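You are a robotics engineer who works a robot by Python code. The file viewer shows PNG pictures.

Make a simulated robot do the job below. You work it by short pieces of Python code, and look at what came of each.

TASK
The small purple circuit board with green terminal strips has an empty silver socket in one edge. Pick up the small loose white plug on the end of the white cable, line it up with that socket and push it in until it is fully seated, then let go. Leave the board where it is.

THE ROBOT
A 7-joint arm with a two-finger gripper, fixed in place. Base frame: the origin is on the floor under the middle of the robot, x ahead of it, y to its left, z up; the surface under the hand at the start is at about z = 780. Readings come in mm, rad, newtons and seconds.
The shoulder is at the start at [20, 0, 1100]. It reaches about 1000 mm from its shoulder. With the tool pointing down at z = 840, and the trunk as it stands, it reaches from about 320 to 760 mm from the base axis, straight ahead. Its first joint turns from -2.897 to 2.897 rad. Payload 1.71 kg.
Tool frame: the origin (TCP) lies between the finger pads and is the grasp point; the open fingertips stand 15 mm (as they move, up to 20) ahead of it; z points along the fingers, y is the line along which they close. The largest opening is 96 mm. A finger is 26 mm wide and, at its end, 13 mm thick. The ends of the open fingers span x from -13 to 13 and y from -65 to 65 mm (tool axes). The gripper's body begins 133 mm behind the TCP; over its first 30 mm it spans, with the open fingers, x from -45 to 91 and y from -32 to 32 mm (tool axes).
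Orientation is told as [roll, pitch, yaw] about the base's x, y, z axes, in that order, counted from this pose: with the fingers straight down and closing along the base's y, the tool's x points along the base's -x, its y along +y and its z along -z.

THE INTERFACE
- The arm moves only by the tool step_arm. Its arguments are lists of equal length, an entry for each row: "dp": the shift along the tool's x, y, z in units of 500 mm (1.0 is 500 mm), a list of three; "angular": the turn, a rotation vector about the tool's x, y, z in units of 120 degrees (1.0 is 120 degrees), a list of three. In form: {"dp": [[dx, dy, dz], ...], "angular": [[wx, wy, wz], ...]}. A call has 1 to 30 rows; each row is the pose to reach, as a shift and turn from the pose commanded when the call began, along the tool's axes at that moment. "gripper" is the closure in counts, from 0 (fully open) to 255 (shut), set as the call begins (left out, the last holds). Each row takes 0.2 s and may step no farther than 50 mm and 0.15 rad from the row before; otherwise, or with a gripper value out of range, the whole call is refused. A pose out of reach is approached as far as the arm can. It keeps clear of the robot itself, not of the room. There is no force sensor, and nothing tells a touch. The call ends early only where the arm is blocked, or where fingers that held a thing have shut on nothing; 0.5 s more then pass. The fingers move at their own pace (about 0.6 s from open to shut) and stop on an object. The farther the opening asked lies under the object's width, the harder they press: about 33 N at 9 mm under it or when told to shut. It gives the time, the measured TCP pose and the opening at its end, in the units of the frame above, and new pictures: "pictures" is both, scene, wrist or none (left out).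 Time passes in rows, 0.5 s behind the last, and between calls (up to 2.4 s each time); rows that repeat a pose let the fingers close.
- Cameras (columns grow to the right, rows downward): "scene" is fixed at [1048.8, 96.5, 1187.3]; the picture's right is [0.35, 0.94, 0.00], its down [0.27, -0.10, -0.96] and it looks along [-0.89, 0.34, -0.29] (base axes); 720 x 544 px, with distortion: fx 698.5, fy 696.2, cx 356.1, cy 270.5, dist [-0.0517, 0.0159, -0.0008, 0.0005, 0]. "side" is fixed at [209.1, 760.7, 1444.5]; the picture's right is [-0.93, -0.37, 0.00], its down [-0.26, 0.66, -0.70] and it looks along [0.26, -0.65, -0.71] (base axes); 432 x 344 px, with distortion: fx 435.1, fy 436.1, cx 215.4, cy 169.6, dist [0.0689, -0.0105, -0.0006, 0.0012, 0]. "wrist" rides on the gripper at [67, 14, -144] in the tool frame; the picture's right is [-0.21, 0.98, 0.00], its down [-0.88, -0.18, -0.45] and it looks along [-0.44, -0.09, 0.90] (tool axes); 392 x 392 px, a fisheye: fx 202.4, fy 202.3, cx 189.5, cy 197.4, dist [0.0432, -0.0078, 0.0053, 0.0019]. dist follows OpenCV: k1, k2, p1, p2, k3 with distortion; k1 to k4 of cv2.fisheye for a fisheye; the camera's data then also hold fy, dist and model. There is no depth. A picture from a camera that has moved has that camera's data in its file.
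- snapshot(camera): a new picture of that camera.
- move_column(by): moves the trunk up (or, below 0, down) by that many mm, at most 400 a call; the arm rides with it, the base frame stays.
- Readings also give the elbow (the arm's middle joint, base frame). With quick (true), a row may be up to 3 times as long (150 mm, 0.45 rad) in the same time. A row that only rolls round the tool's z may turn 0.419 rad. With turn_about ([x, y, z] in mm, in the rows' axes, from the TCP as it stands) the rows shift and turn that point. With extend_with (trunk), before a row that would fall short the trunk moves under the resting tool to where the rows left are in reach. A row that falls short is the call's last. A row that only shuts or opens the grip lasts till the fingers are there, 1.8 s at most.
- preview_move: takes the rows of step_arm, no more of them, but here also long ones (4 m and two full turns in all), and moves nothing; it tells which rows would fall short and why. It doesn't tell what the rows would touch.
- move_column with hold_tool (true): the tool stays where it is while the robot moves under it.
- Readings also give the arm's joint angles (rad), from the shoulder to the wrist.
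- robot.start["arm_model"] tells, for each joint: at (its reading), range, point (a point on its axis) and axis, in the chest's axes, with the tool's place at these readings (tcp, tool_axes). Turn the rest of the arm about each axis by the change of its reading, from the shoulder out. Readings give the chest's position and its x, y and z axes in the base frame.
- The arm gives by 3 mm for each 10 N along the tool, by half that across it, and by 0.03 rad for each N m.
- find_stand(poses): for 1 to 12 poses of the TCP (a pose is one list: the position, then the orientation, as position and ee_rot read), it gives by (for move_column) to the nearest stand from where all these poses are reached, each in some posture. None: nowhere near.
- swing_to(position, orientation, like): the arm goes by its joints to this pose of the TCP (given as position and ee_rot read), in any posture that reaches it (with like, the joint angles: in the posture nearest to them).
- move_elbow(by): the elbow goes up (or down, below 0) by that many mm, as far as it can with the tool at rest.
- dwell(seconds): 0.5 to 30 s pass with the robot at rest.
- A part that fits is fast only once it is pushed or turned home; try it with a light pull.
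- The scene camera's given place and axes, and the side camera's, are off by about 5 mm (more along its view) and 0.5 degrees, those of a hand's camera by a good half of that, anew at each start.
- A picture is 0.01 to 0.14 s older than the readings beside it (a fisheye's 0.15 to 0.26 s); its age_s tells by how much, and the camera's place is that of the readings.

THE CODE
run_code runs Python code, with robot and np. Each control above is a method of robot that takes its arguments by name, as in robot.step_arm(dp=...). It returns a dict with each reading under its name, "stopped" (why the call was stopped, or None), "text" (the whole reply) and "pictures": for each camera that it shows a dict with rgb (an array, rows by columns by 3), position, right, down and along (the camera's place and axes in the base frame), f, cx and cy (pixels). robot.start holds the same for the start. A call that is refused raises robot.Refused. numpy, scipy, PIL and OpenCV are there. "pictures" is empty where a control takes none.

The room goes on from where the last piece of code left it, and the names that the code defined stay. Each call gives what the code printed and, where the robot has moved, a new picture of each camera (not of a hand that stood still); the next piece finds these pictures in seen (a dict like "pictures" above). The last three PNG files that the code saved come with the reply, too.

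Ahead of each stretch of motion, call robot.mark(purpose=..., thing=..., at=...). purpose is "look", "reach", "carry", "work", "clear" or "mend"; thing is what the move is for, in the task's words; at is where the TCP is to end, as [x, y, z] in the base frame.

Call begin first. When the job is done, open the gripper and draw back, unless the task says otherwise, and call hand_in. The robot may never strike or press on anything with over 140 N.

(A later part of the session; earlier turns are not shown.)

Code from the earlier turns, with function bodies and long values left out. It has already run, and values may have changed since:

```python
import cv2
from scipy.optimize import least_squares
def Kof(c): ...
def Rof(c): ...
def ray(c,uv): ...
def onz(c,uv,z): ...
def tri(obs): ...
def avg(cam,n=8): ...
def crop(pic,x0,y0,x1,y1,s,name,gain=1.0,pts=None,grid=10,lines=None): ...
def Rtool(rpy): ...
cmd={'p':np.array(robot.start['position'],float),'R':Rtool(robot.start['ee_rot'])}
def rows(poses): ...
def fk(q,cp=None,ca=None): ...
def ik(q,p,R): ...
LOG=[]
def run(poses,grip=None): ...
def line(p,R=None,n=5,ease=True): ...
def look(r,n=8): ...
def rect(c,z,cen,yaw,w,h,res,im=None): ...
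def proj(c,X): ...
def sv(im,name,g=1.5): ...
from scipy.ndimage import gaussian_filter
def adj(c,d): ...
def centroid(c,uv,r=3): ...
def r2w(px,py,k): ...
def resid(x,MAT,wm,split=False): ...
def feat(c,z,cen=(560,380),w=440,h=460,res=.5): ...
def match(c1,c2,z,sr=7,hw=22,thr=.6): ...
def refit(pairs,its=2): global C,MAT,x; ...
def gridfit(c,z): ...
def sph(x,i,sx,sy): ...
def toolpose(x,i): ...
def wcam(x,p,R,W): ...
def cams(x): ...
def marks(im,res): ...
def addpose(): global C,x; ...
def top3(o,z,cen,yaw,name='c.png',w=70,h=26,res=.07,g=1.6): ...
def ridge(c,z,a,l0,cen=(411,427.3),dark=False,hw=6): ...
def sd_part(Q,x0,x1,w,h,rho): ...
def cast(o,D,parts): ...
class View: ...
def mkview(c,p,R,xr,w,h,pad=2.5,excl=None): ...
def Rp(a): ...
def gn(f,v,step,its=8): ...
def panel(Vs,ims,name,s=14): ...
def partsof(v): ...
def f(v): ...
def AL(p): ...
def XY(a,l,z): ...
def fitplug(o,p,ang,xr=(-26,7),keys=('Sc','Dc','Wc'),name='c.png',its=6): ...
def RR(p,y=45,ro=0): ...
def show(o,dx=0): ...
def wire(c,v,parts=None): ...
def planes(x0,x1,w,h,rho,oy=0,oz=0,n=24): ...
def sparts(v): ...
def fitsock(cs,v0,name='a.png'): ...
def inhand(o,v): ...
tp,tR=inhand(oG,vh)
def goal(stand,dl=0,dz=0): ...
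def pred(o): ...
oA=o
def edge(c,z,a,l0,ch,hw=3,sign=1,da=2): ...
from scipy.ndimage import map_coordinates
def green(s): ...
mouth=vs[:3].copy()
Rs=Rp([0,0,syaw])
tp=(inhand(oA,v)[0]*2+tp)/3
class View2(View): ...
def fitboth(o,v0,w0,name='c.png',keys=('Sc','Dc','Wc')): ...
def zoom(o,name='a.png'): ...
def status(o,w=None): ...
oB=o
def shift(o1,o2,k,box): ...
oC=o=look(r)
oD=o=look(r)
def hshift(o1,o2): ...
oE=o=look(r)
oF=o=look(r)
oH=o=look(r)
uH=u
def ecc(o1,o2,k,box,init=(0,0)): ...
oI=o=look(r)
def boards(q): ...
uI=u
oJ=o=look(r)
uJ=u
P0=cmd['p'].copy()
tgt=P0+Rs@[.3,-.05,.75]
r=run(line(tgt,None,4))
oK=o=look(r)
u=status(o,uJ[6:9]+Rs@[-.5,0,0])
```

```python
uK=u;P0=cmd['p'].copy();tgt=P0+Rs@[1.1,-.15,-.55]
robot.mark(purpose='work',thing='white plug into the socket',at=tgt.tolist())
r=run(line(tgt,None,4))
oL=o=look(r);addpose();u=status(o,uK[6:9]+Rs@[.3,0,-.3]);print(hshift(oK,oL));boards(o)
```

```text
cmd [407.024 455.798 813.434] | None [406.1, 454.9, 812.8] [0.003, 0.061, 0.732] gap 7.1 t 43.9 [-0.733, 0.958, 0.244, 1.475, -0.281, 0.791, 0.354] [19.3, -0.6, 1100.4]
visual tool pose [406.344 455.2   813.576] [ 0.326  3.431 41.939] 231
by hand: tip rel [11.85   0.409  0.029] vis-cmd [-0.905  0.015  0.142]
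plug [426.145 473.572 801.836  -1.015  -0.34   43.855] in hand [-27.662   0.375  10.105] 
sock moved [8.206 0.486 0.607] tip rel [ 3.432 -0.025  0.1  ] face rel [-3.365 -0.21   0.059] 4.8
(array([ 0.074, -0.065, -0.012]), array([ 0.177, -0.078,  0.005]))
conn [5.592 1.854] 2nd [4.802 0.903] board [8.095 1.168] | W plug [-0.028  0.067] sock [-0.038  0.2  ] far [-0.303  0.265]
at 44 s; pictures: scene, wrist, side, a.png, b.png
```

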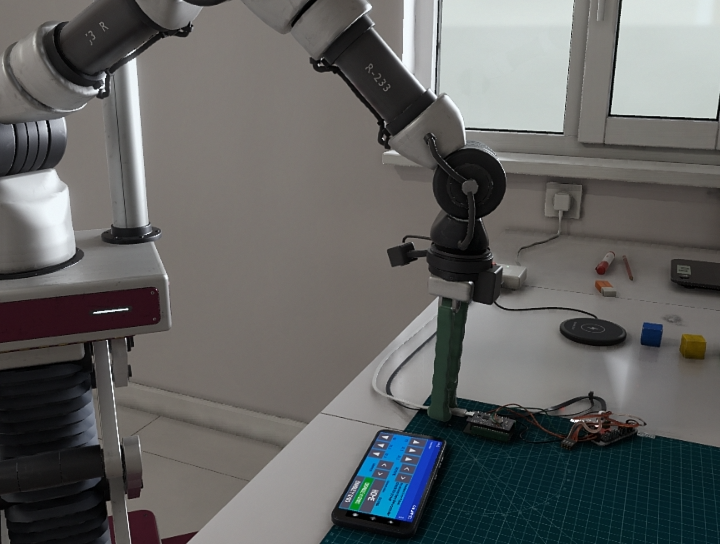

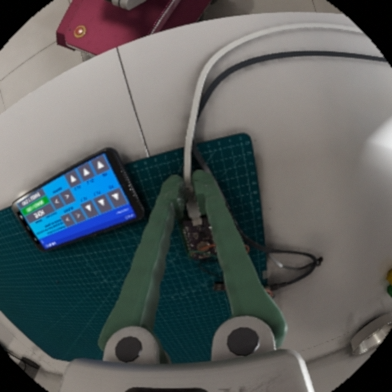

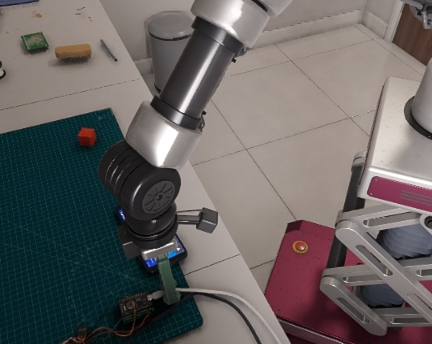

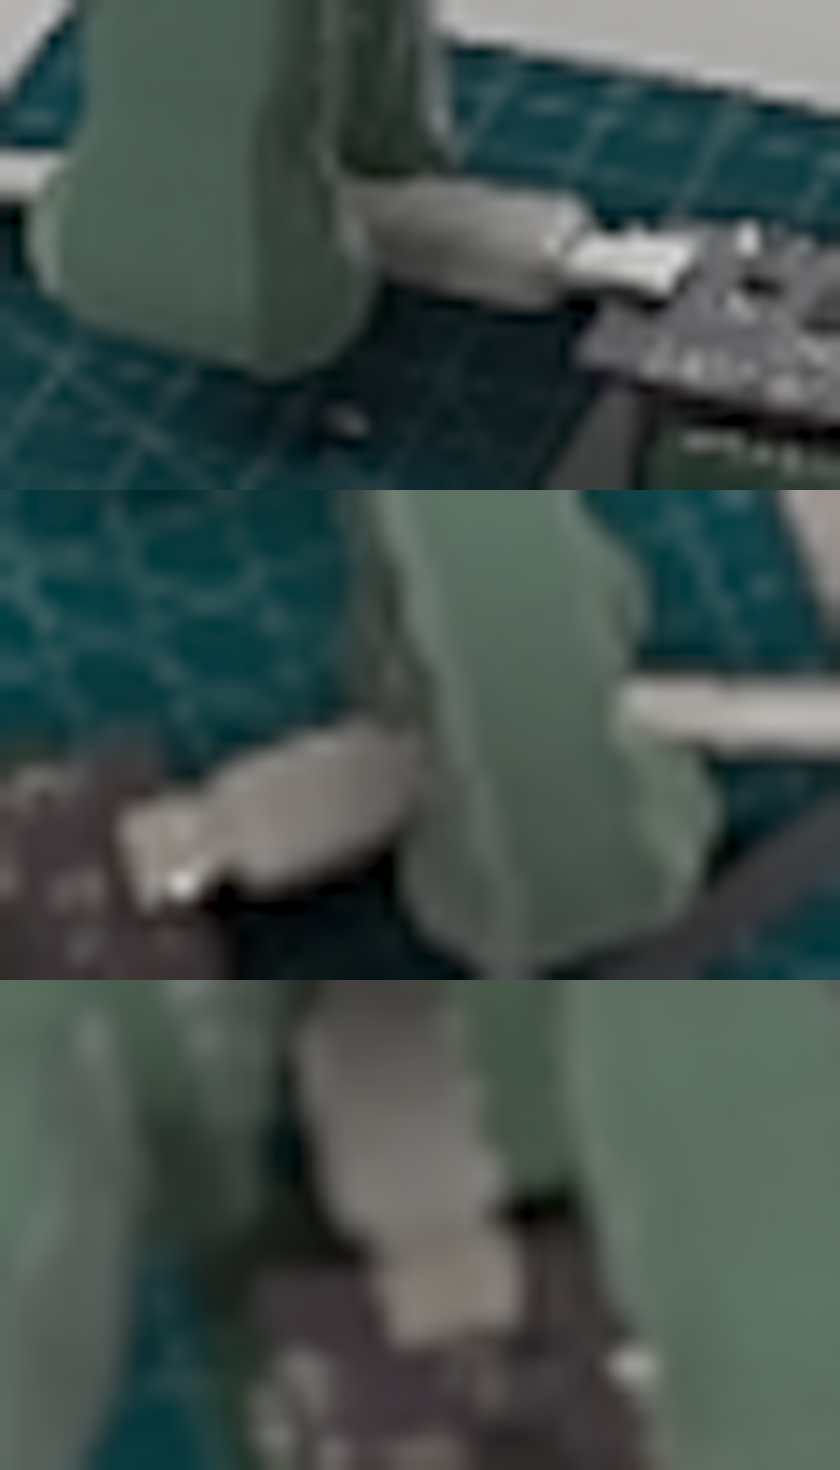

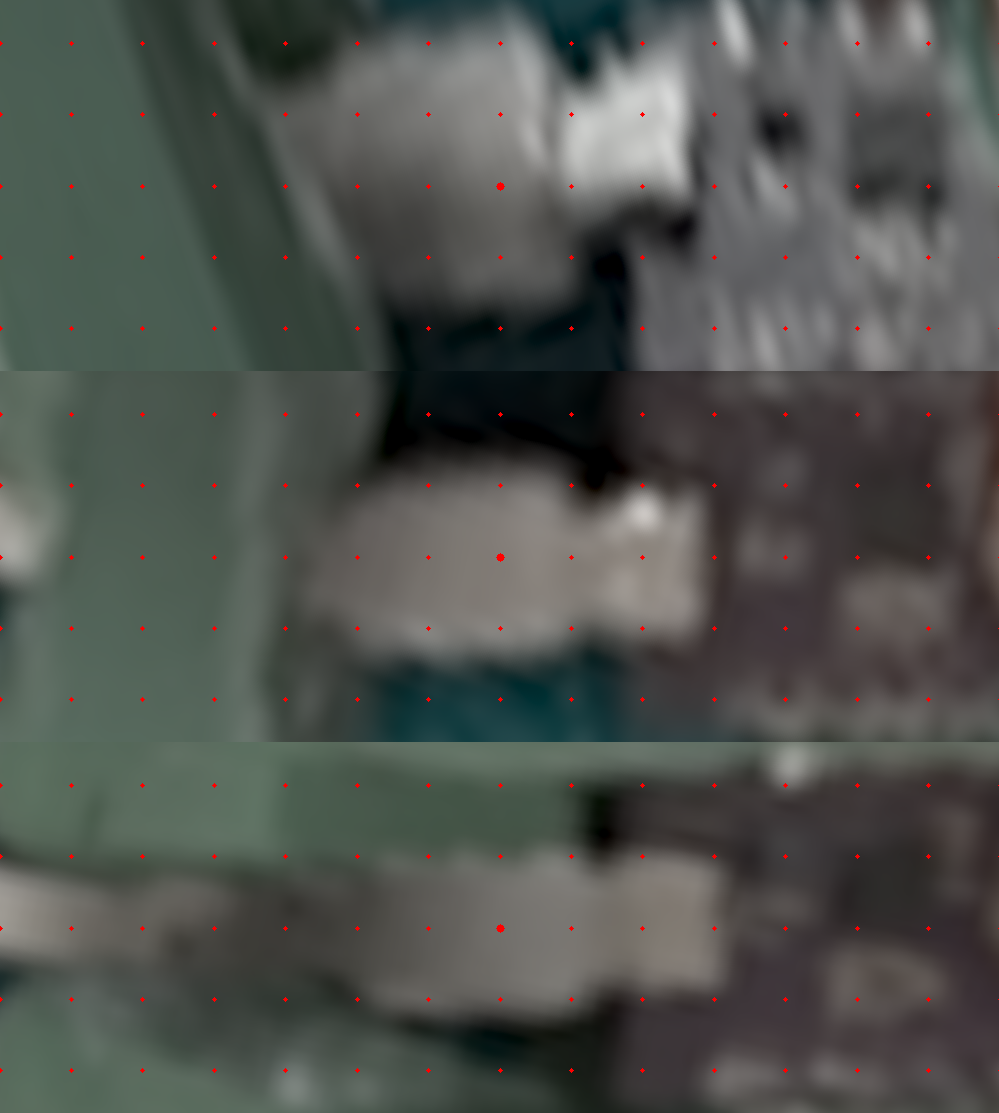

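```python
uL=u;P0=cmd['p'].copy();tgt=P0+Rs@[.7,0,-2.4]
robot.mark(purpose='work',thing='white plug into the socket',at=tgt.tolist())
r=run([(P0+Rs@d,cmd['R']) for d in ([.4,0,-.1],[.7,0,-.3],[.7,0,-1],[.7,0,-1.8],[.7,0,-2.4])])
oM=o=look(r);addpose();u=status(o,uL[6:9]+Rs@[.5,0,-.6]);print(hshift(oL,oM));boards(o)
```

```text
cmd [407.541 456.269 811.034] | None [406.3, 455.1, 812.5] [0.005, 0.059, 0.733] gap 7.1 t 45.0 [-0.735, 0.963, 0.244, 1.471, -0.281, 0.789, 0.354] [19.1, -0.8, 1100.5]
visual tool pose [406.873 455.698 812.529] [ 0.366  3.398 41.996] 232
by hand: tip rel [12.584  0.462 -0.998] vis-cmd [-0.878  0.028  1.495]
plug [426.897 474.226 800.254  -0.117   0.539  43.573] in hand [-27.958   0.304  10.639] 
sock moved [ 8.938  0.541 -0.183] tip rel [ 3.697 -0.135 -0.797] face rel [-3.101 -0.286 -0.733] 4.5
(array([ 0.529, -0.115, -1.436]), array([ 0.906,  0.315, -1.29 ]))
conn [5.581 1.835] 2nd [4.72  0.939] board [8.806 1.228] | W plug [-0.06  -0.071] sock [-0.004  0.078] far [-0.209  0.63 ]
at 45 s; pictures: scene, wrist, side, a.png, b.png
```

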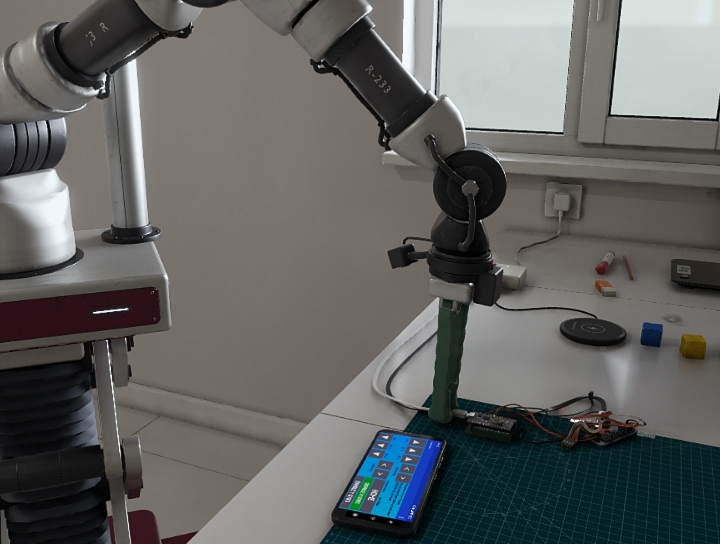

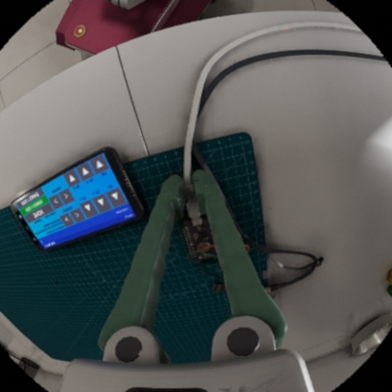

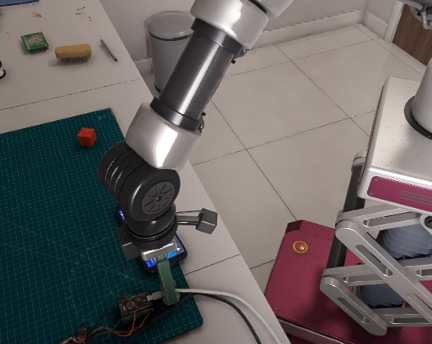

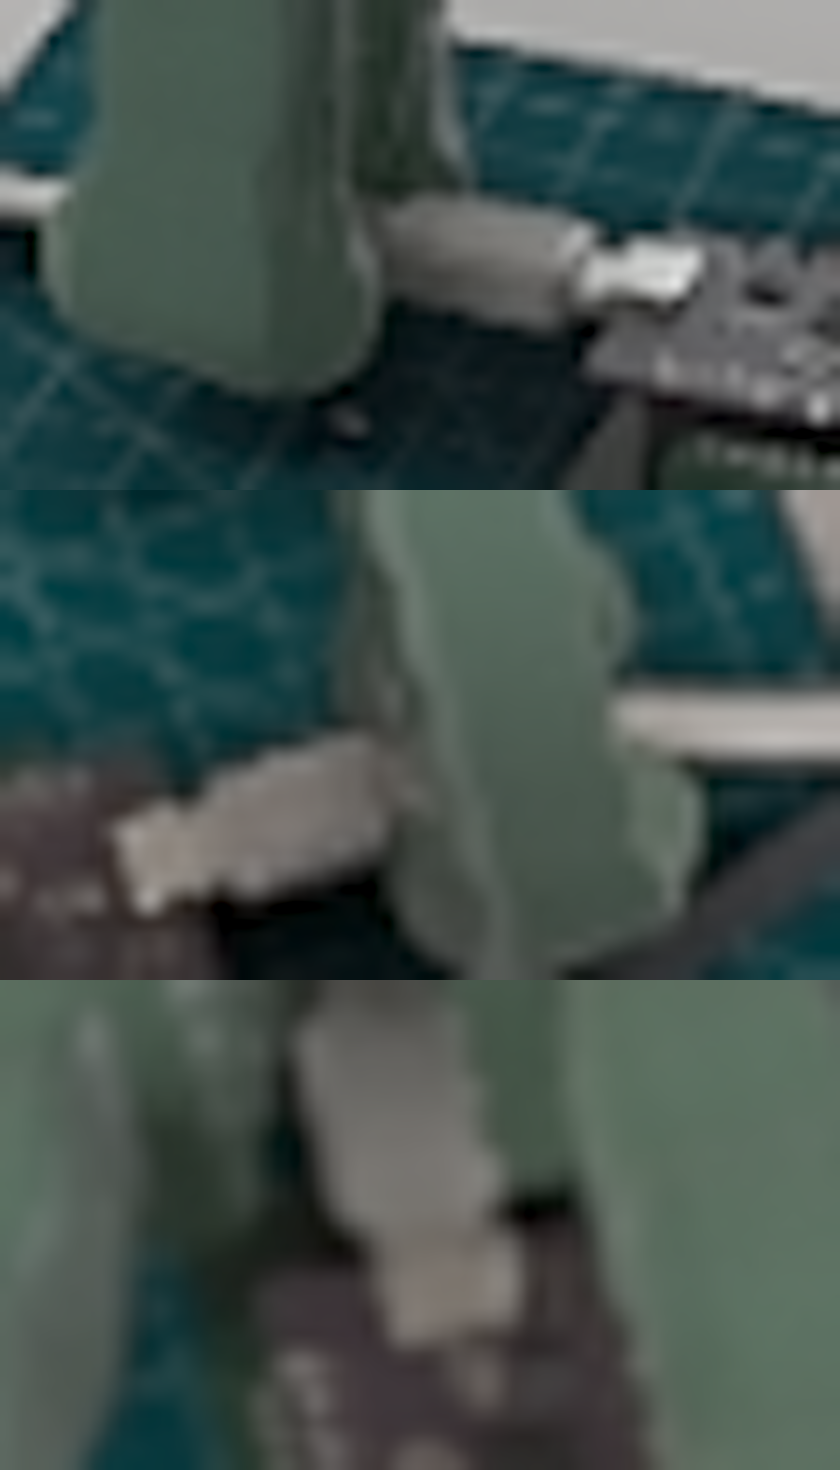

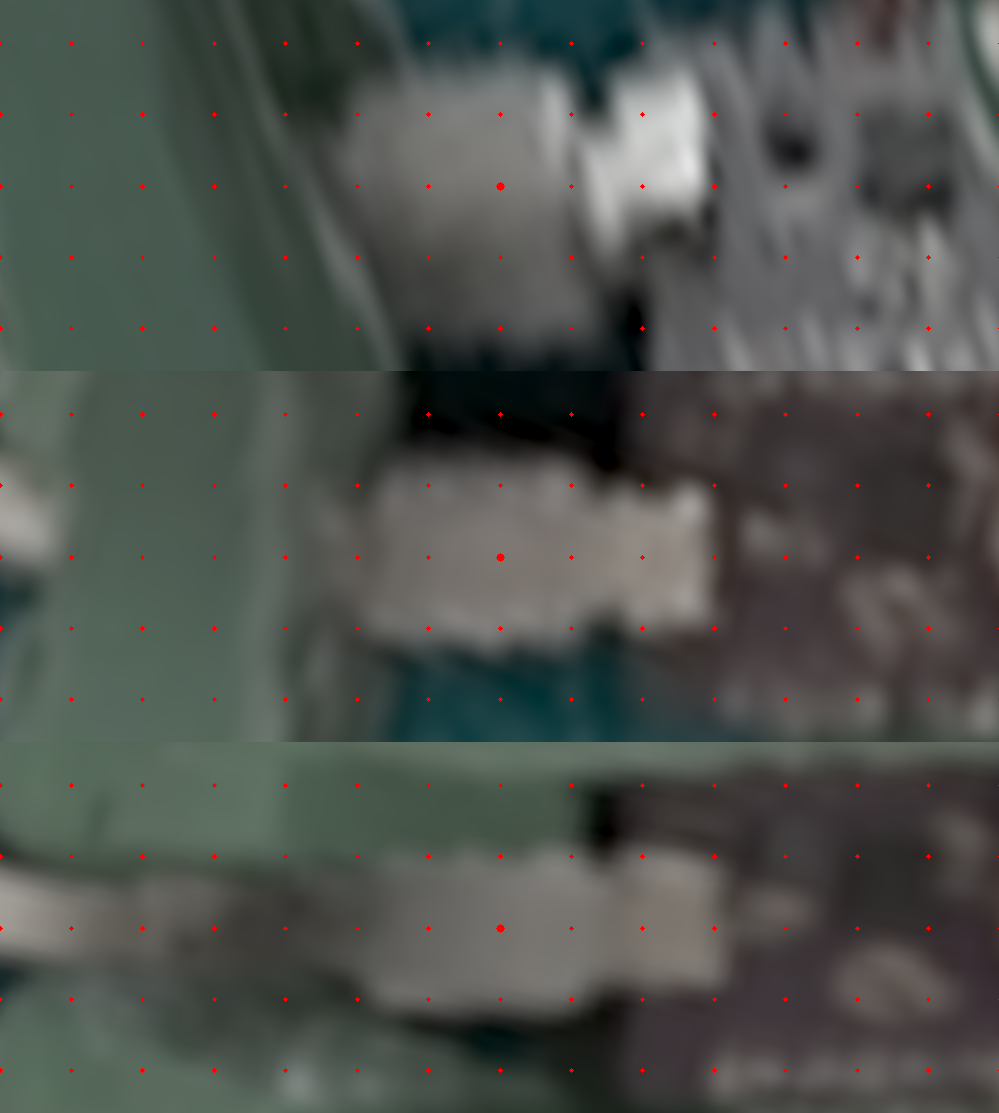

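```python
uM=u;P0=cmd['p'].copy();Rc=cmd['R'].copy()
piv=tp+tR@[5,0,0];Q0=P0+Rc@piv
def pose_at(d,yaw=0,pitch=0,roll=0):
    R=Rs@Rp([roll,pitch,yaw])@Rs.T@Rc;return Q0+Rs@np.array(d,float)-R@piv,R
ys=[2,3,0,-3,-3,0,3,3,0,-3,-2,0]
ps=[pose_at([2.0*min(1,(i+1)/10),0,-.7*min(1,(i+1)/2)],y) for i,y in enumerate(ys)]
robot.mark(purpose='work',thing='white plug into the socket',at=ps[-1][0].tolist())
r=run(ps)
oN=o=look(r);addpose();u=status(o,uM[6:9]+Rs@[1,0,0]);print(hshift(oM,oN));boards(o)
```

```text
cmd [409.021 457.615 810.334] | None [409.0, 457.9, 809.7] [0.006, 0.055, 0.728] gap 7.1 t 47.8 [-0.738, 0.97, 0.241, 1.461, -0.279, 0.791, 0.354] [19.2, -0.7, 1100.4]
visual tool pose [408.899 458.441 810.365] [ 0.288  3.203 41.757] 227
by hand: tip rel [15.972  0.971 -3.047] vis-cmd [0.466 0.693 0.031]
plug [429.123 476.842 799.351   1.786   2.251  42.962] in hand [-27.914   0.211   9.47 ] 
sock moved [11.193  0.341  0.098] tip rel [ 4.845  0.429 -2.184] face rel [-1.949  0.351 -1.917] 6.9
(array([ 2.43 ,  0.773, -1.33 ]), array([ 3.041,  0.77 , -0.998]))
conn [5.617 1.866] 2nd [4.734 0.912] board [10.887  0.154] | W plug [-0.272  0.541] sock [-0.104  0.842] far [-1.456  2.886]
at 48 s; pictures: scene, wrist, side, a.png, b.png
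```

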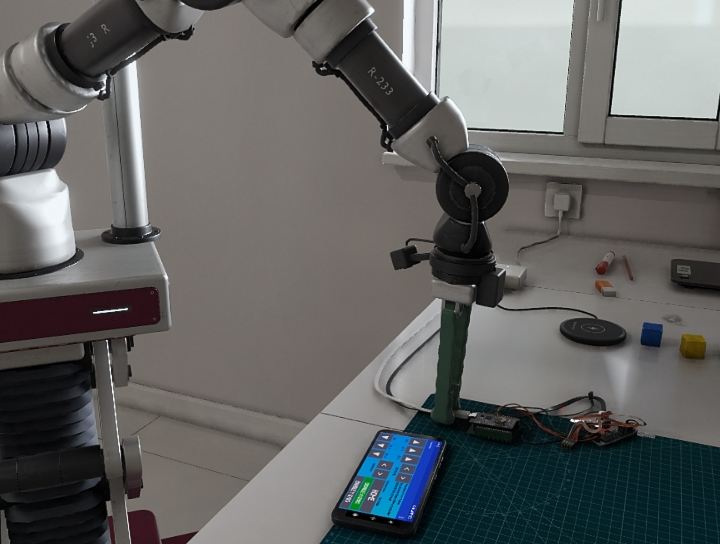

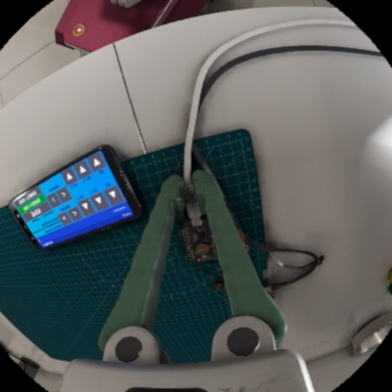

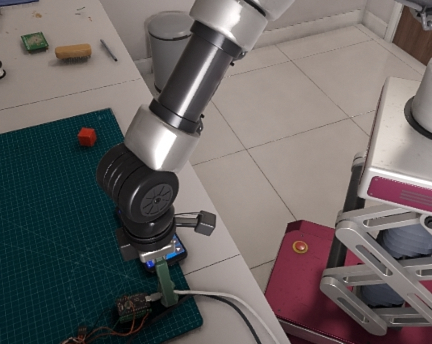

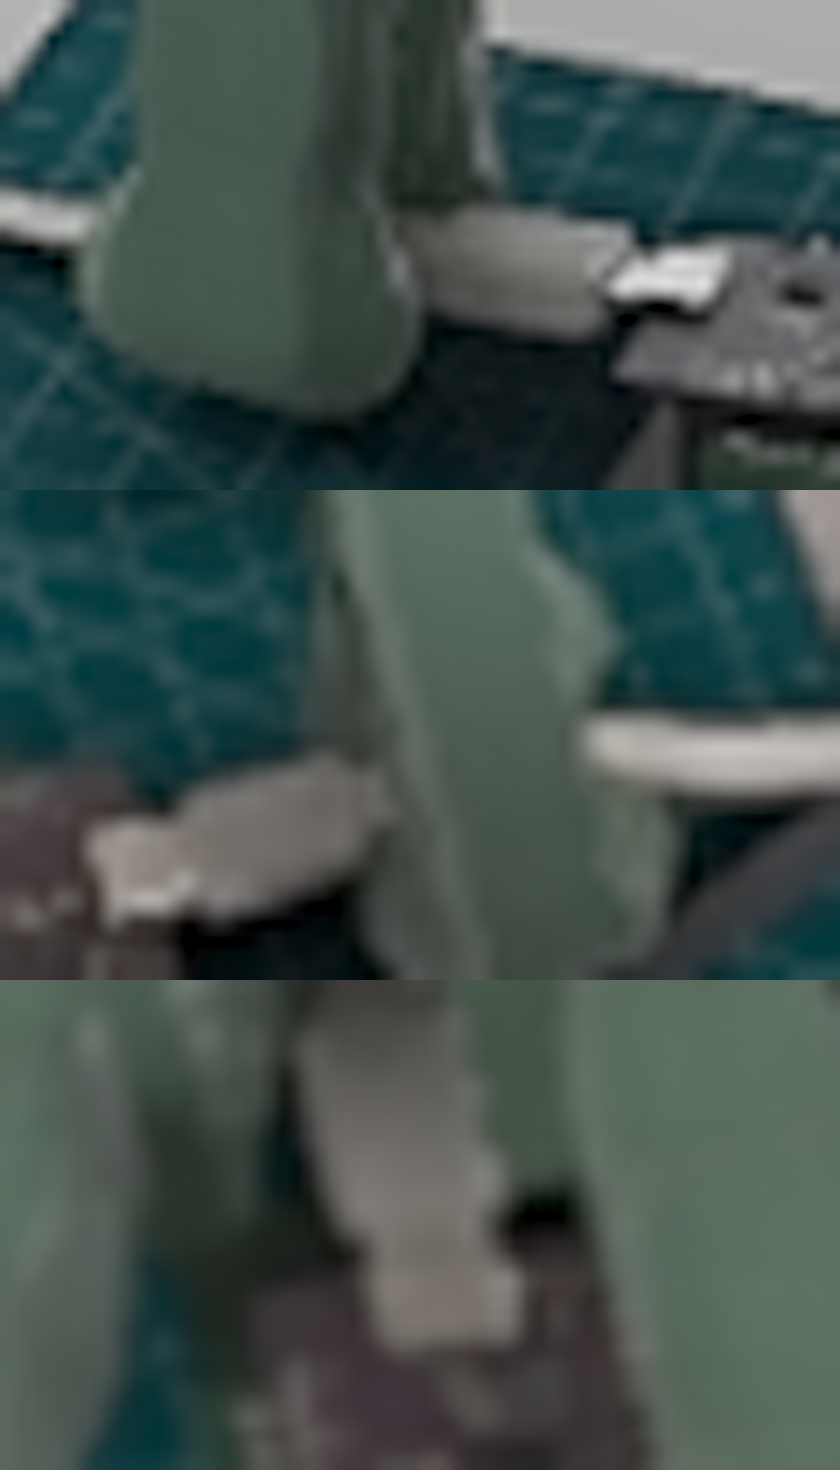

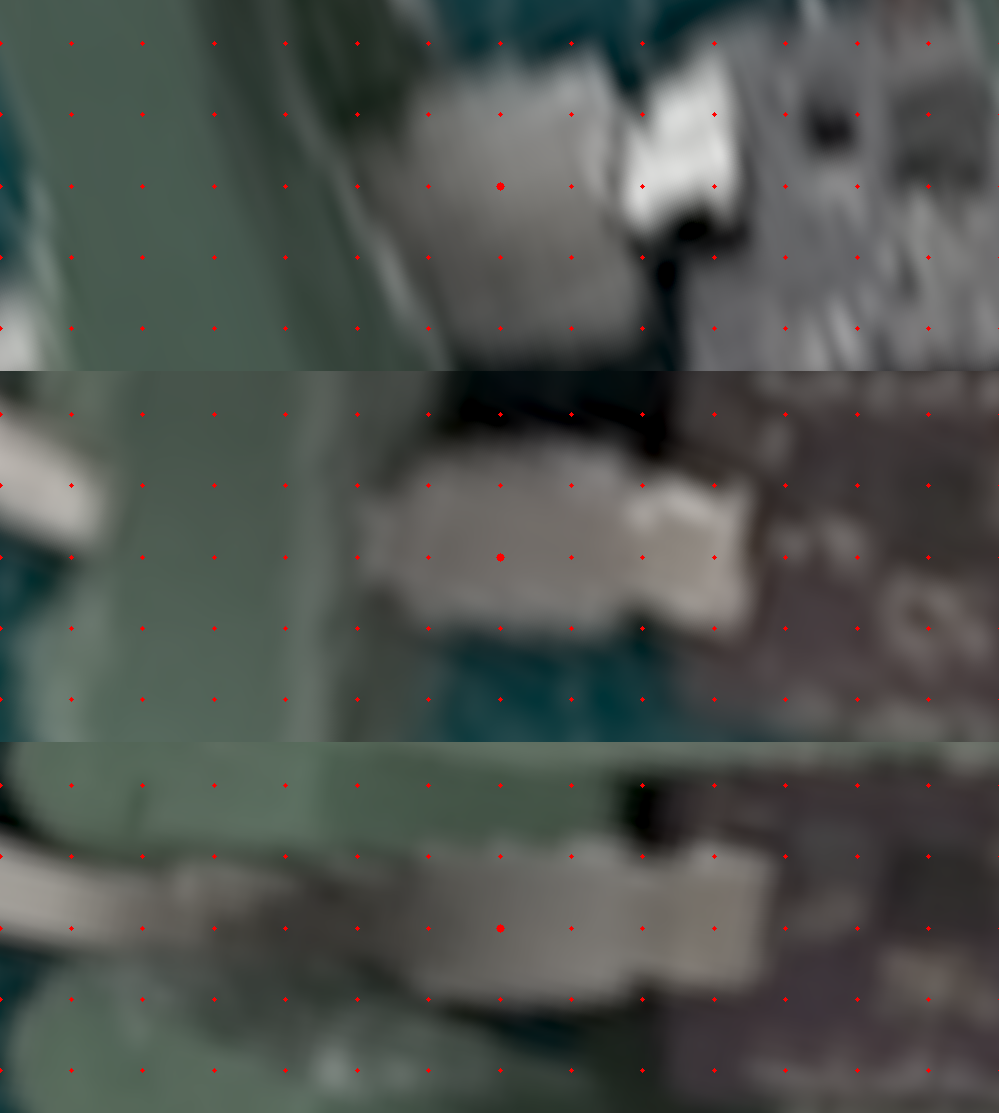

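```python
uN=u
def samp(c,X,sg):
    key='_f%g'%sg
    if key not in c: c[key]=gaussian_filter(np.minimum(c['rgb'],135),(sg,sg,0))
    uv=proj(c,X);return np.stack([map_coordinates(c[key][...,k],uv[:,::-1].T,order=1) for k in range(3)],1)
gA,gL=np.meshgrid(np.arange(1,53,.9),np.arange(-15,15,.9));TOP=np.c_[gA.ravel(),gL.ravel(),np.full(gA.size,-1.3)]
TOP=TOP[~((TOP[:,0]<3.5)&(np.abs(TOP[:,1])<9))];TOP[(TOP[:,0]<8)&(np.abs(TOP[:,1])<6),2]=1.2
gA,gZ=np.meshgrid(np.arange(2,54,.9),np.arange(-16,-5,.9));SIDE=np.c_[gA.ravel(),np.full(gA.size,-18),gZ.ravel()]
gA,gL=np.meshgrid(np.arange(0,53,.9),np.arange(13,21,.9));LEFT=np.c_[gA.ravel(),gL.ravel(),np.full(gA.size,-6)]
PT={'Sc':np.vstack([TOP[::2],SIDE]),'Dc':np.vstack([TOP,LEFT])[::2],'Wc':np.vstack([TOP[TOP[:,1]<7],LEFT*[1,-1,1]])}
for q in LOG:
    for k in ('Sc','Dc','Wc'):
        if k in q: q[k]={a:b for a,b in q[k].items() if not a.startswith('_f')}
def bpose(o,d0,keys=('Sc','Dc','Wc'),ref=None):
    ref=ref or oA;v=np.r_[d0,0,0,0]
    for sg in (1.3,.8):
        REF={k:samp(ref[k],mouth+PT[k]@Rs.T,sg) for k in keys}
        def f(v):
            E=[]
            for k in keys:
                b=samp(o[k],mouth+(PT[k]@Rp(v[3:6]).T+v[:3])@Rs.T,sg);a=REF[k]
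                E.append(((b-b.mean(0))*a.std()/b.std()-(a-a.mean(0))).ravel())
            return np.concatenate(E)
        v=least_squares(lambda w:f(w-10),v+10,diff_step=3e-3,loss='soft_l1',f_scale=3).x-10
    return v
for n,q,d in (('B',oB,0),('C',oC,2.5),('D',oD,1),('E',oE,4.5),('F',oF,8),('H',oH,5.5),('I',oI,9),('J',oJ,8),('K',oK,8.2),('L',oL,8.2),('M',oM,9),('N',oN,11.2)):
    b=bpose(q,[d,0,0]);p,a=pred(q);print(n,b,'hand tip',Rs.T@(p+Rp(a)@[6.8,0,0]-mouth)-b[:3])
LOG[0]['Sc'],LOG[0]['Dc']=dict(C['S']),dict(C['D']);b0=bpose(LOG[0],[-.9,.3,0],('Sc','Dc'));print('start',b0)
sv(np.vstack([cv2.resize(q['rgb'][395:450,420:540].astype(np.float32),None,fx=9,fy=9,interpolation=cv2.INTER_CUBIC) for q in (oE['S'],oM['S'],oN['S'])]),'c.png',1.7)
```

```text
B [-0.027  0.056 -0.049 -0.01  -0.065 -0.091] hand tip [-2.157  0.083 -0.75 ]
C [ 2.319  0.425 -0.013 -0.083  0.153  1.   ] hand tip [ 0.897 -0.009 -1.946]
D [ 0.983  0.418  0.285 -0.008  0.305  1.494] hand tip [ 2.766 -0.406 -0.347]
E [4.29  0.223 0.047 0.516 0.004 1.394] hand tip [ 4.317 -0.265 -0.596]
F [7.824 0.654 1.042 0.181 0.86  1.818] hand tip [ 4.188 -0.35  -0.313]
H [ 5.457  1.019 -0.096  0.081 -0.055  0.84 ] hand tip [ 1.538 -0.349 -0.585]
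I [ 8.922  0.072 -0.158 -0.058  0.006  0.731] hand tip [ 2.506 -0.403 -1.442]
J [ 7.926  0.541 -0.043 -0.175 -0.696  0.281] hand tip [ 3.255 -0.224 -1.189]
K [8.021 0.624 0.729 0.237 0.765 0.616] hand tip [ 3.485 -0.09  -0.576]
L [8.008 0.563 0.755 0.2   0.694 0.383] hand tip [ 3.843 -0.154 -0.727]
M [ 8.639  0.643 -0.203  0.102 -0.463  0.614] hand tip [ 3.945 -0.181 -0.795]
N [11.283  0.996 -0.264  0.041 -4.236 -1.23 ] hand tip [ 4.689 -0.025 -2.783]
start [-0.883  0.561 -0.074 -0.113  0.004 -0.776]
at 48 s; pictures: c.png
```

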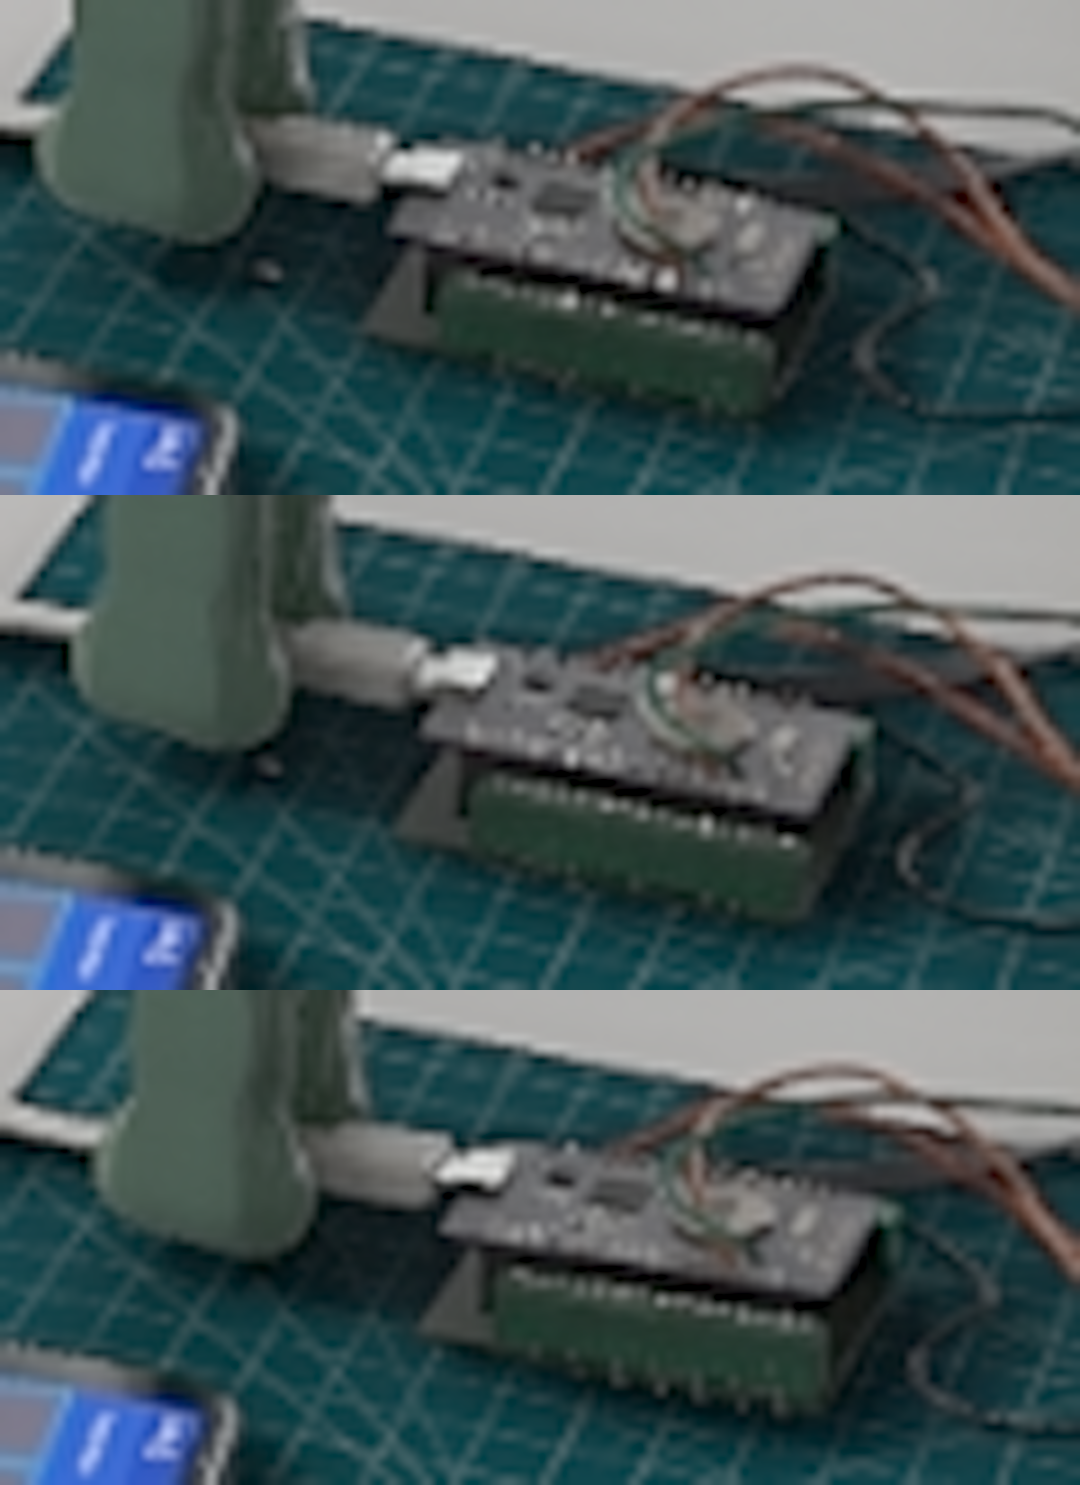

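```python
bN=b;P0=cmd['p'].copy();Rc=cmd['R'].copy();Q0=P0+Rc@piv
ps=[pose_at(d,0,pt) for d,pt in (([0,0,0],1),([-.2,-.1,.1],2),([-.8,-.2,.3],2.6),([-2,-.3,.5],2.6),([-3.3,-.3,.6],2.6),([-4.6,-.3,.6],2.6),([-5.8,-.3,.6],2.6),([-6.6,-.3,.6],2.6),([-6.8,-.3,.6],2.6))]
robot.mark(purpose='work',thing='white plug, light pull',at=ps[-1][0].tolist())
r=run(ps)
def full(d):
    global b,u
    b=bpose(o,d);p,a=pred(o);print('BOARD',b,'hand tip',Rs.T@(p+Rp(a)@[6.8,0,0]-mouth)-b[:3])
    u=status(o,mouth+Rs@b[:3]);boards(o)
    crop(o['S'],400,385,560,455,8,'c.png',1.7,grid=20)
oO=o=look(r);addpose();full([7,.7,0]);print(hshift(oN,oO))
```

```text
cmd [404.632 453.216 812.384] | None [403.4, 453.8, 811.5] [0.005, 0.099, 0.729] gap 7.1 t 49.9 [-0.733, 0.976, 0.25, 1.443, -0.267, 0.841, 0.344] [19.3, -0.6, 1100.4]
visual tool pose [404.458 453.533 812.263] [ 0.36   5.568 41.822] 232
BOARD [ 9.806  1.266 -0.114 -0.003 -0.111 -0.988] hand tip [-0.957 -0.88  -2.43 ]
by hand: tip rel [ 8.849  0.386 -2.544] vis-cmd [ 0.086  0.352 -0.121]
plug [423.794 471.648 800.751   0.369  -2.5    38.626] in hand [-27.481   0.55    8.891] 
sock moved [ 9.848  1.336 -0.22 ] tip rel [-1.262 -1.335  0.098] face rel [-8.041 -0.9   -0.198] 8.3
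conn [9.683 2.541] 2nd [8.393 1.379] board [9.733 1.848] | W plug [-0.257  0.622] sock [1.036 5.547] far [-0.113  0.188]
(array([-0.925, -0.483,  1.078]), array([-6.777, -0.438,  1.112]))
at 50 s; pictures: scene, wrist, side, a.png, b.png, c.png
```

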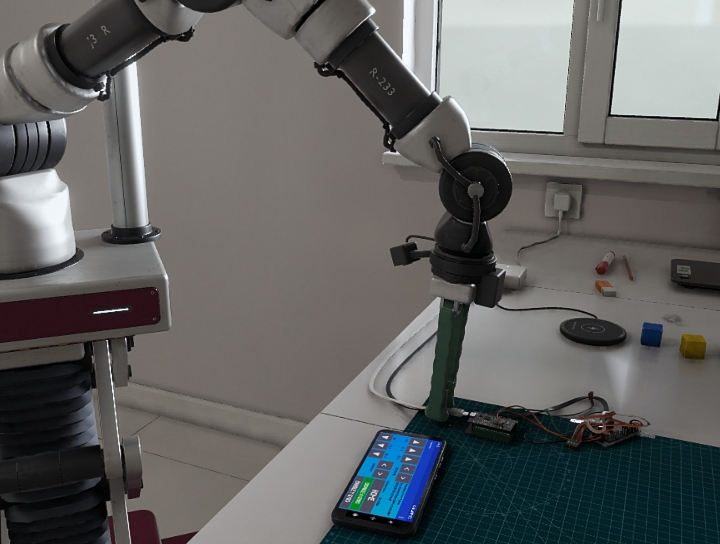

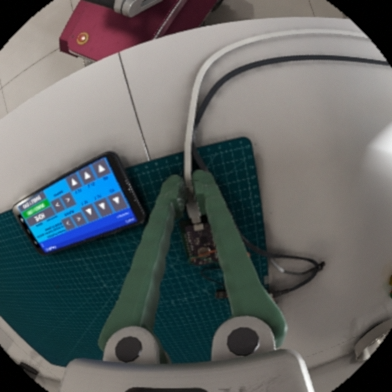

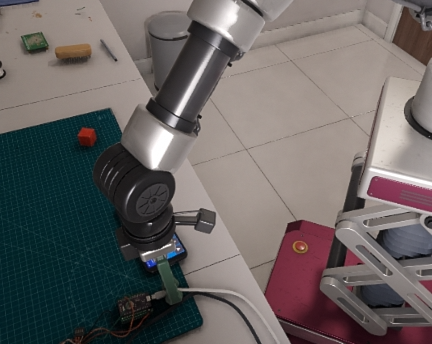

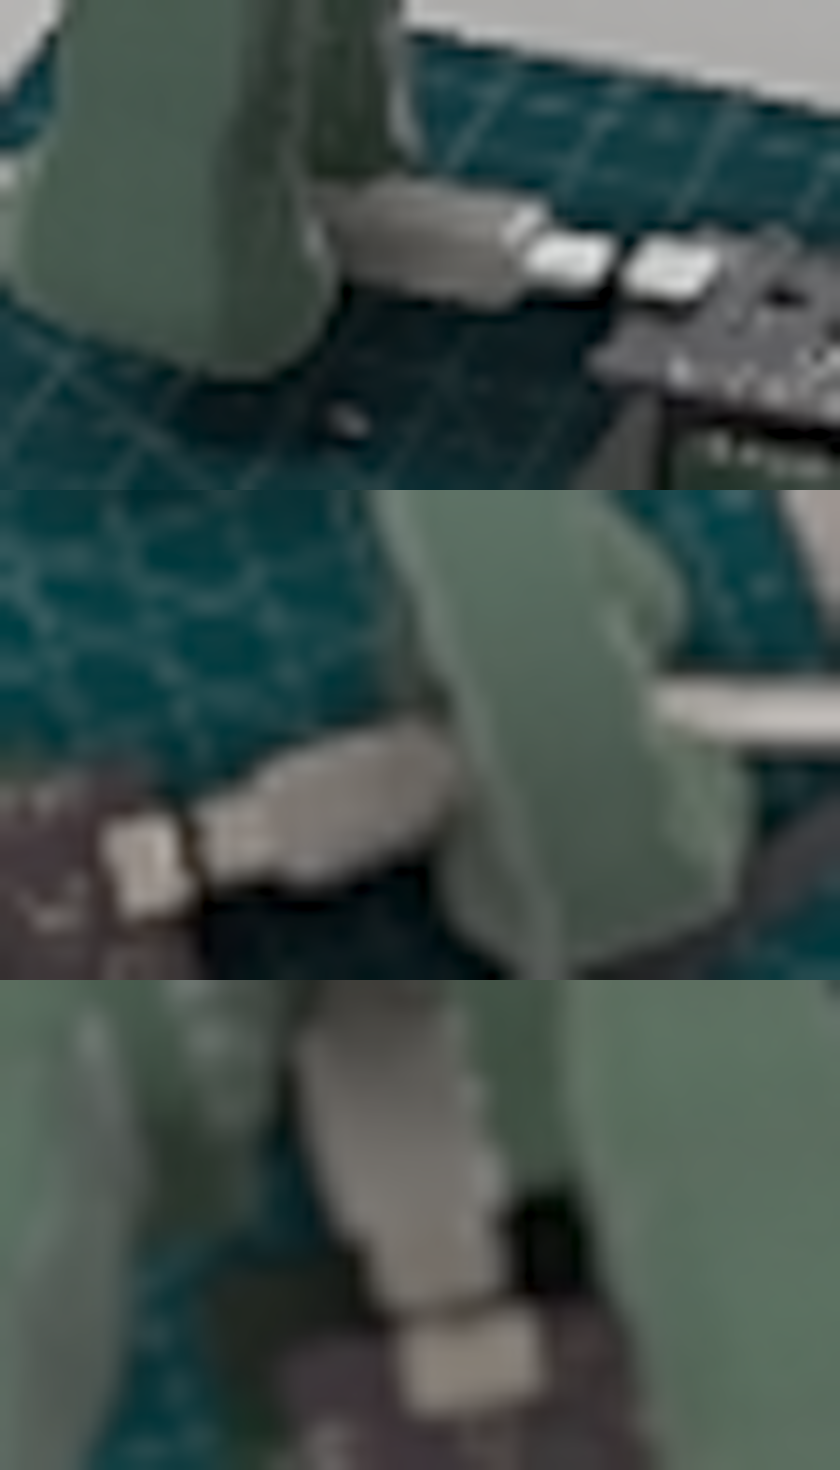

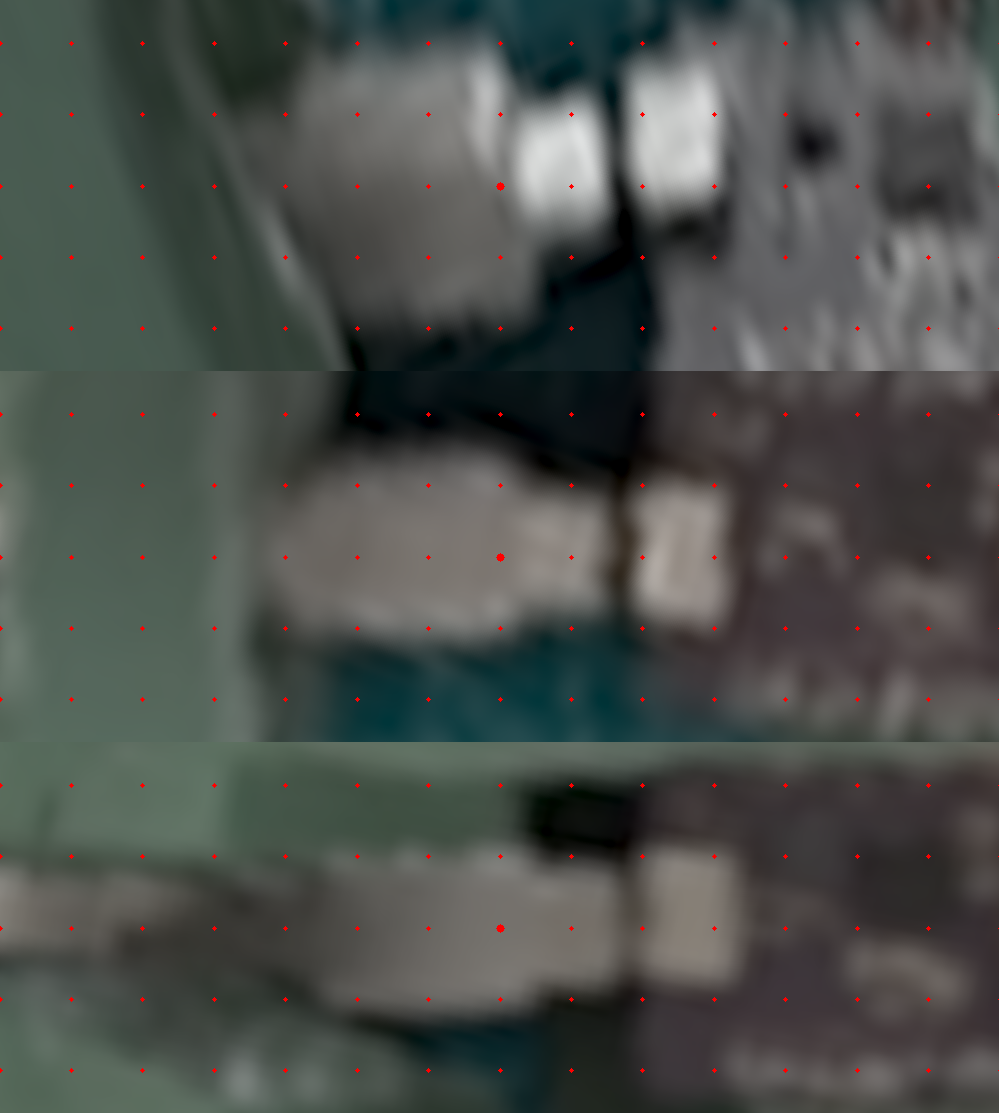

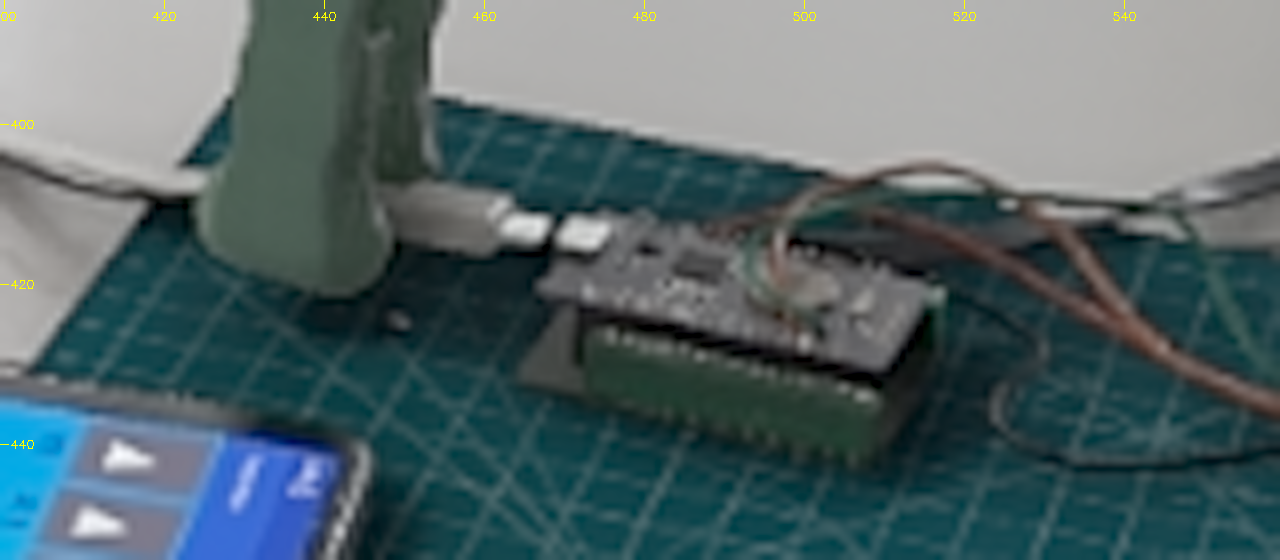

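```python
tp=np.array([-27.8,.45,8.95]);tR=o['Rv'].T@Rp([-.5,-1,42.2]);piv=tp+tR@[5,0,0]
P0=cmd['p'].copy();tgt=P0+Rs@[1.6,1.35,.45]
robot.mark(purpose='mend',thing='white plug into the socket',at=tgt.tolist())
r=run([(P0+Rs@d,cmd['R']) for d in ([.2,.8,.2],[.7,1.3,.4],[1.3,1.35,.45],[1.6,1.35,.45])])
oP=o=look(r);addpose();full(b[:3]);print(hshift(oO,oP))
```

```text
cmd [404.907 455.291 812.834] | None [404.0, 455.9, 812.9] [0.006, 0.099, 0.73] gap 7.1 t 51.1 [-0.735, 0.977, 0.25, 1.435, -0.265, 0.848, 0.342] [19.3, -0.6, 1100.4]
visual tool pose [404.337 454.941 813.022] [ 0.361  5.658 41.86 ] 232
BOARD [ 9.83   1.298 -0.118 -0.071 -0.155 -1.046] hand tip [-0.073  0.169  0.434]
by hand: tip rel [9.757 1.467 0.316] vis-cmd [-0.656  0.125  0.188]
plug [423.877 472.907 801.93   -1.272  -1.922  41.986] in hand [-27.506   0.288   8.422] 
sock moved [ 9.967  1.099 -0.07 ] tip rel [-0.455  0.175  1.059] face rel [-7.251  0.212  0.831] 4.8
conn [9.679 2.537] 2nd [8.398 1.378] board [9.73 1.85] | W plug [-0.239  0.526] sock [0.087 0.996] far [-0.639  5.472]
(array([1.213, 1.015, 0.987]), array([1.663, 0.753, 0.735]))
at 51 s; pictures: scene, wrist, side, a.png, b.png, c.png
```

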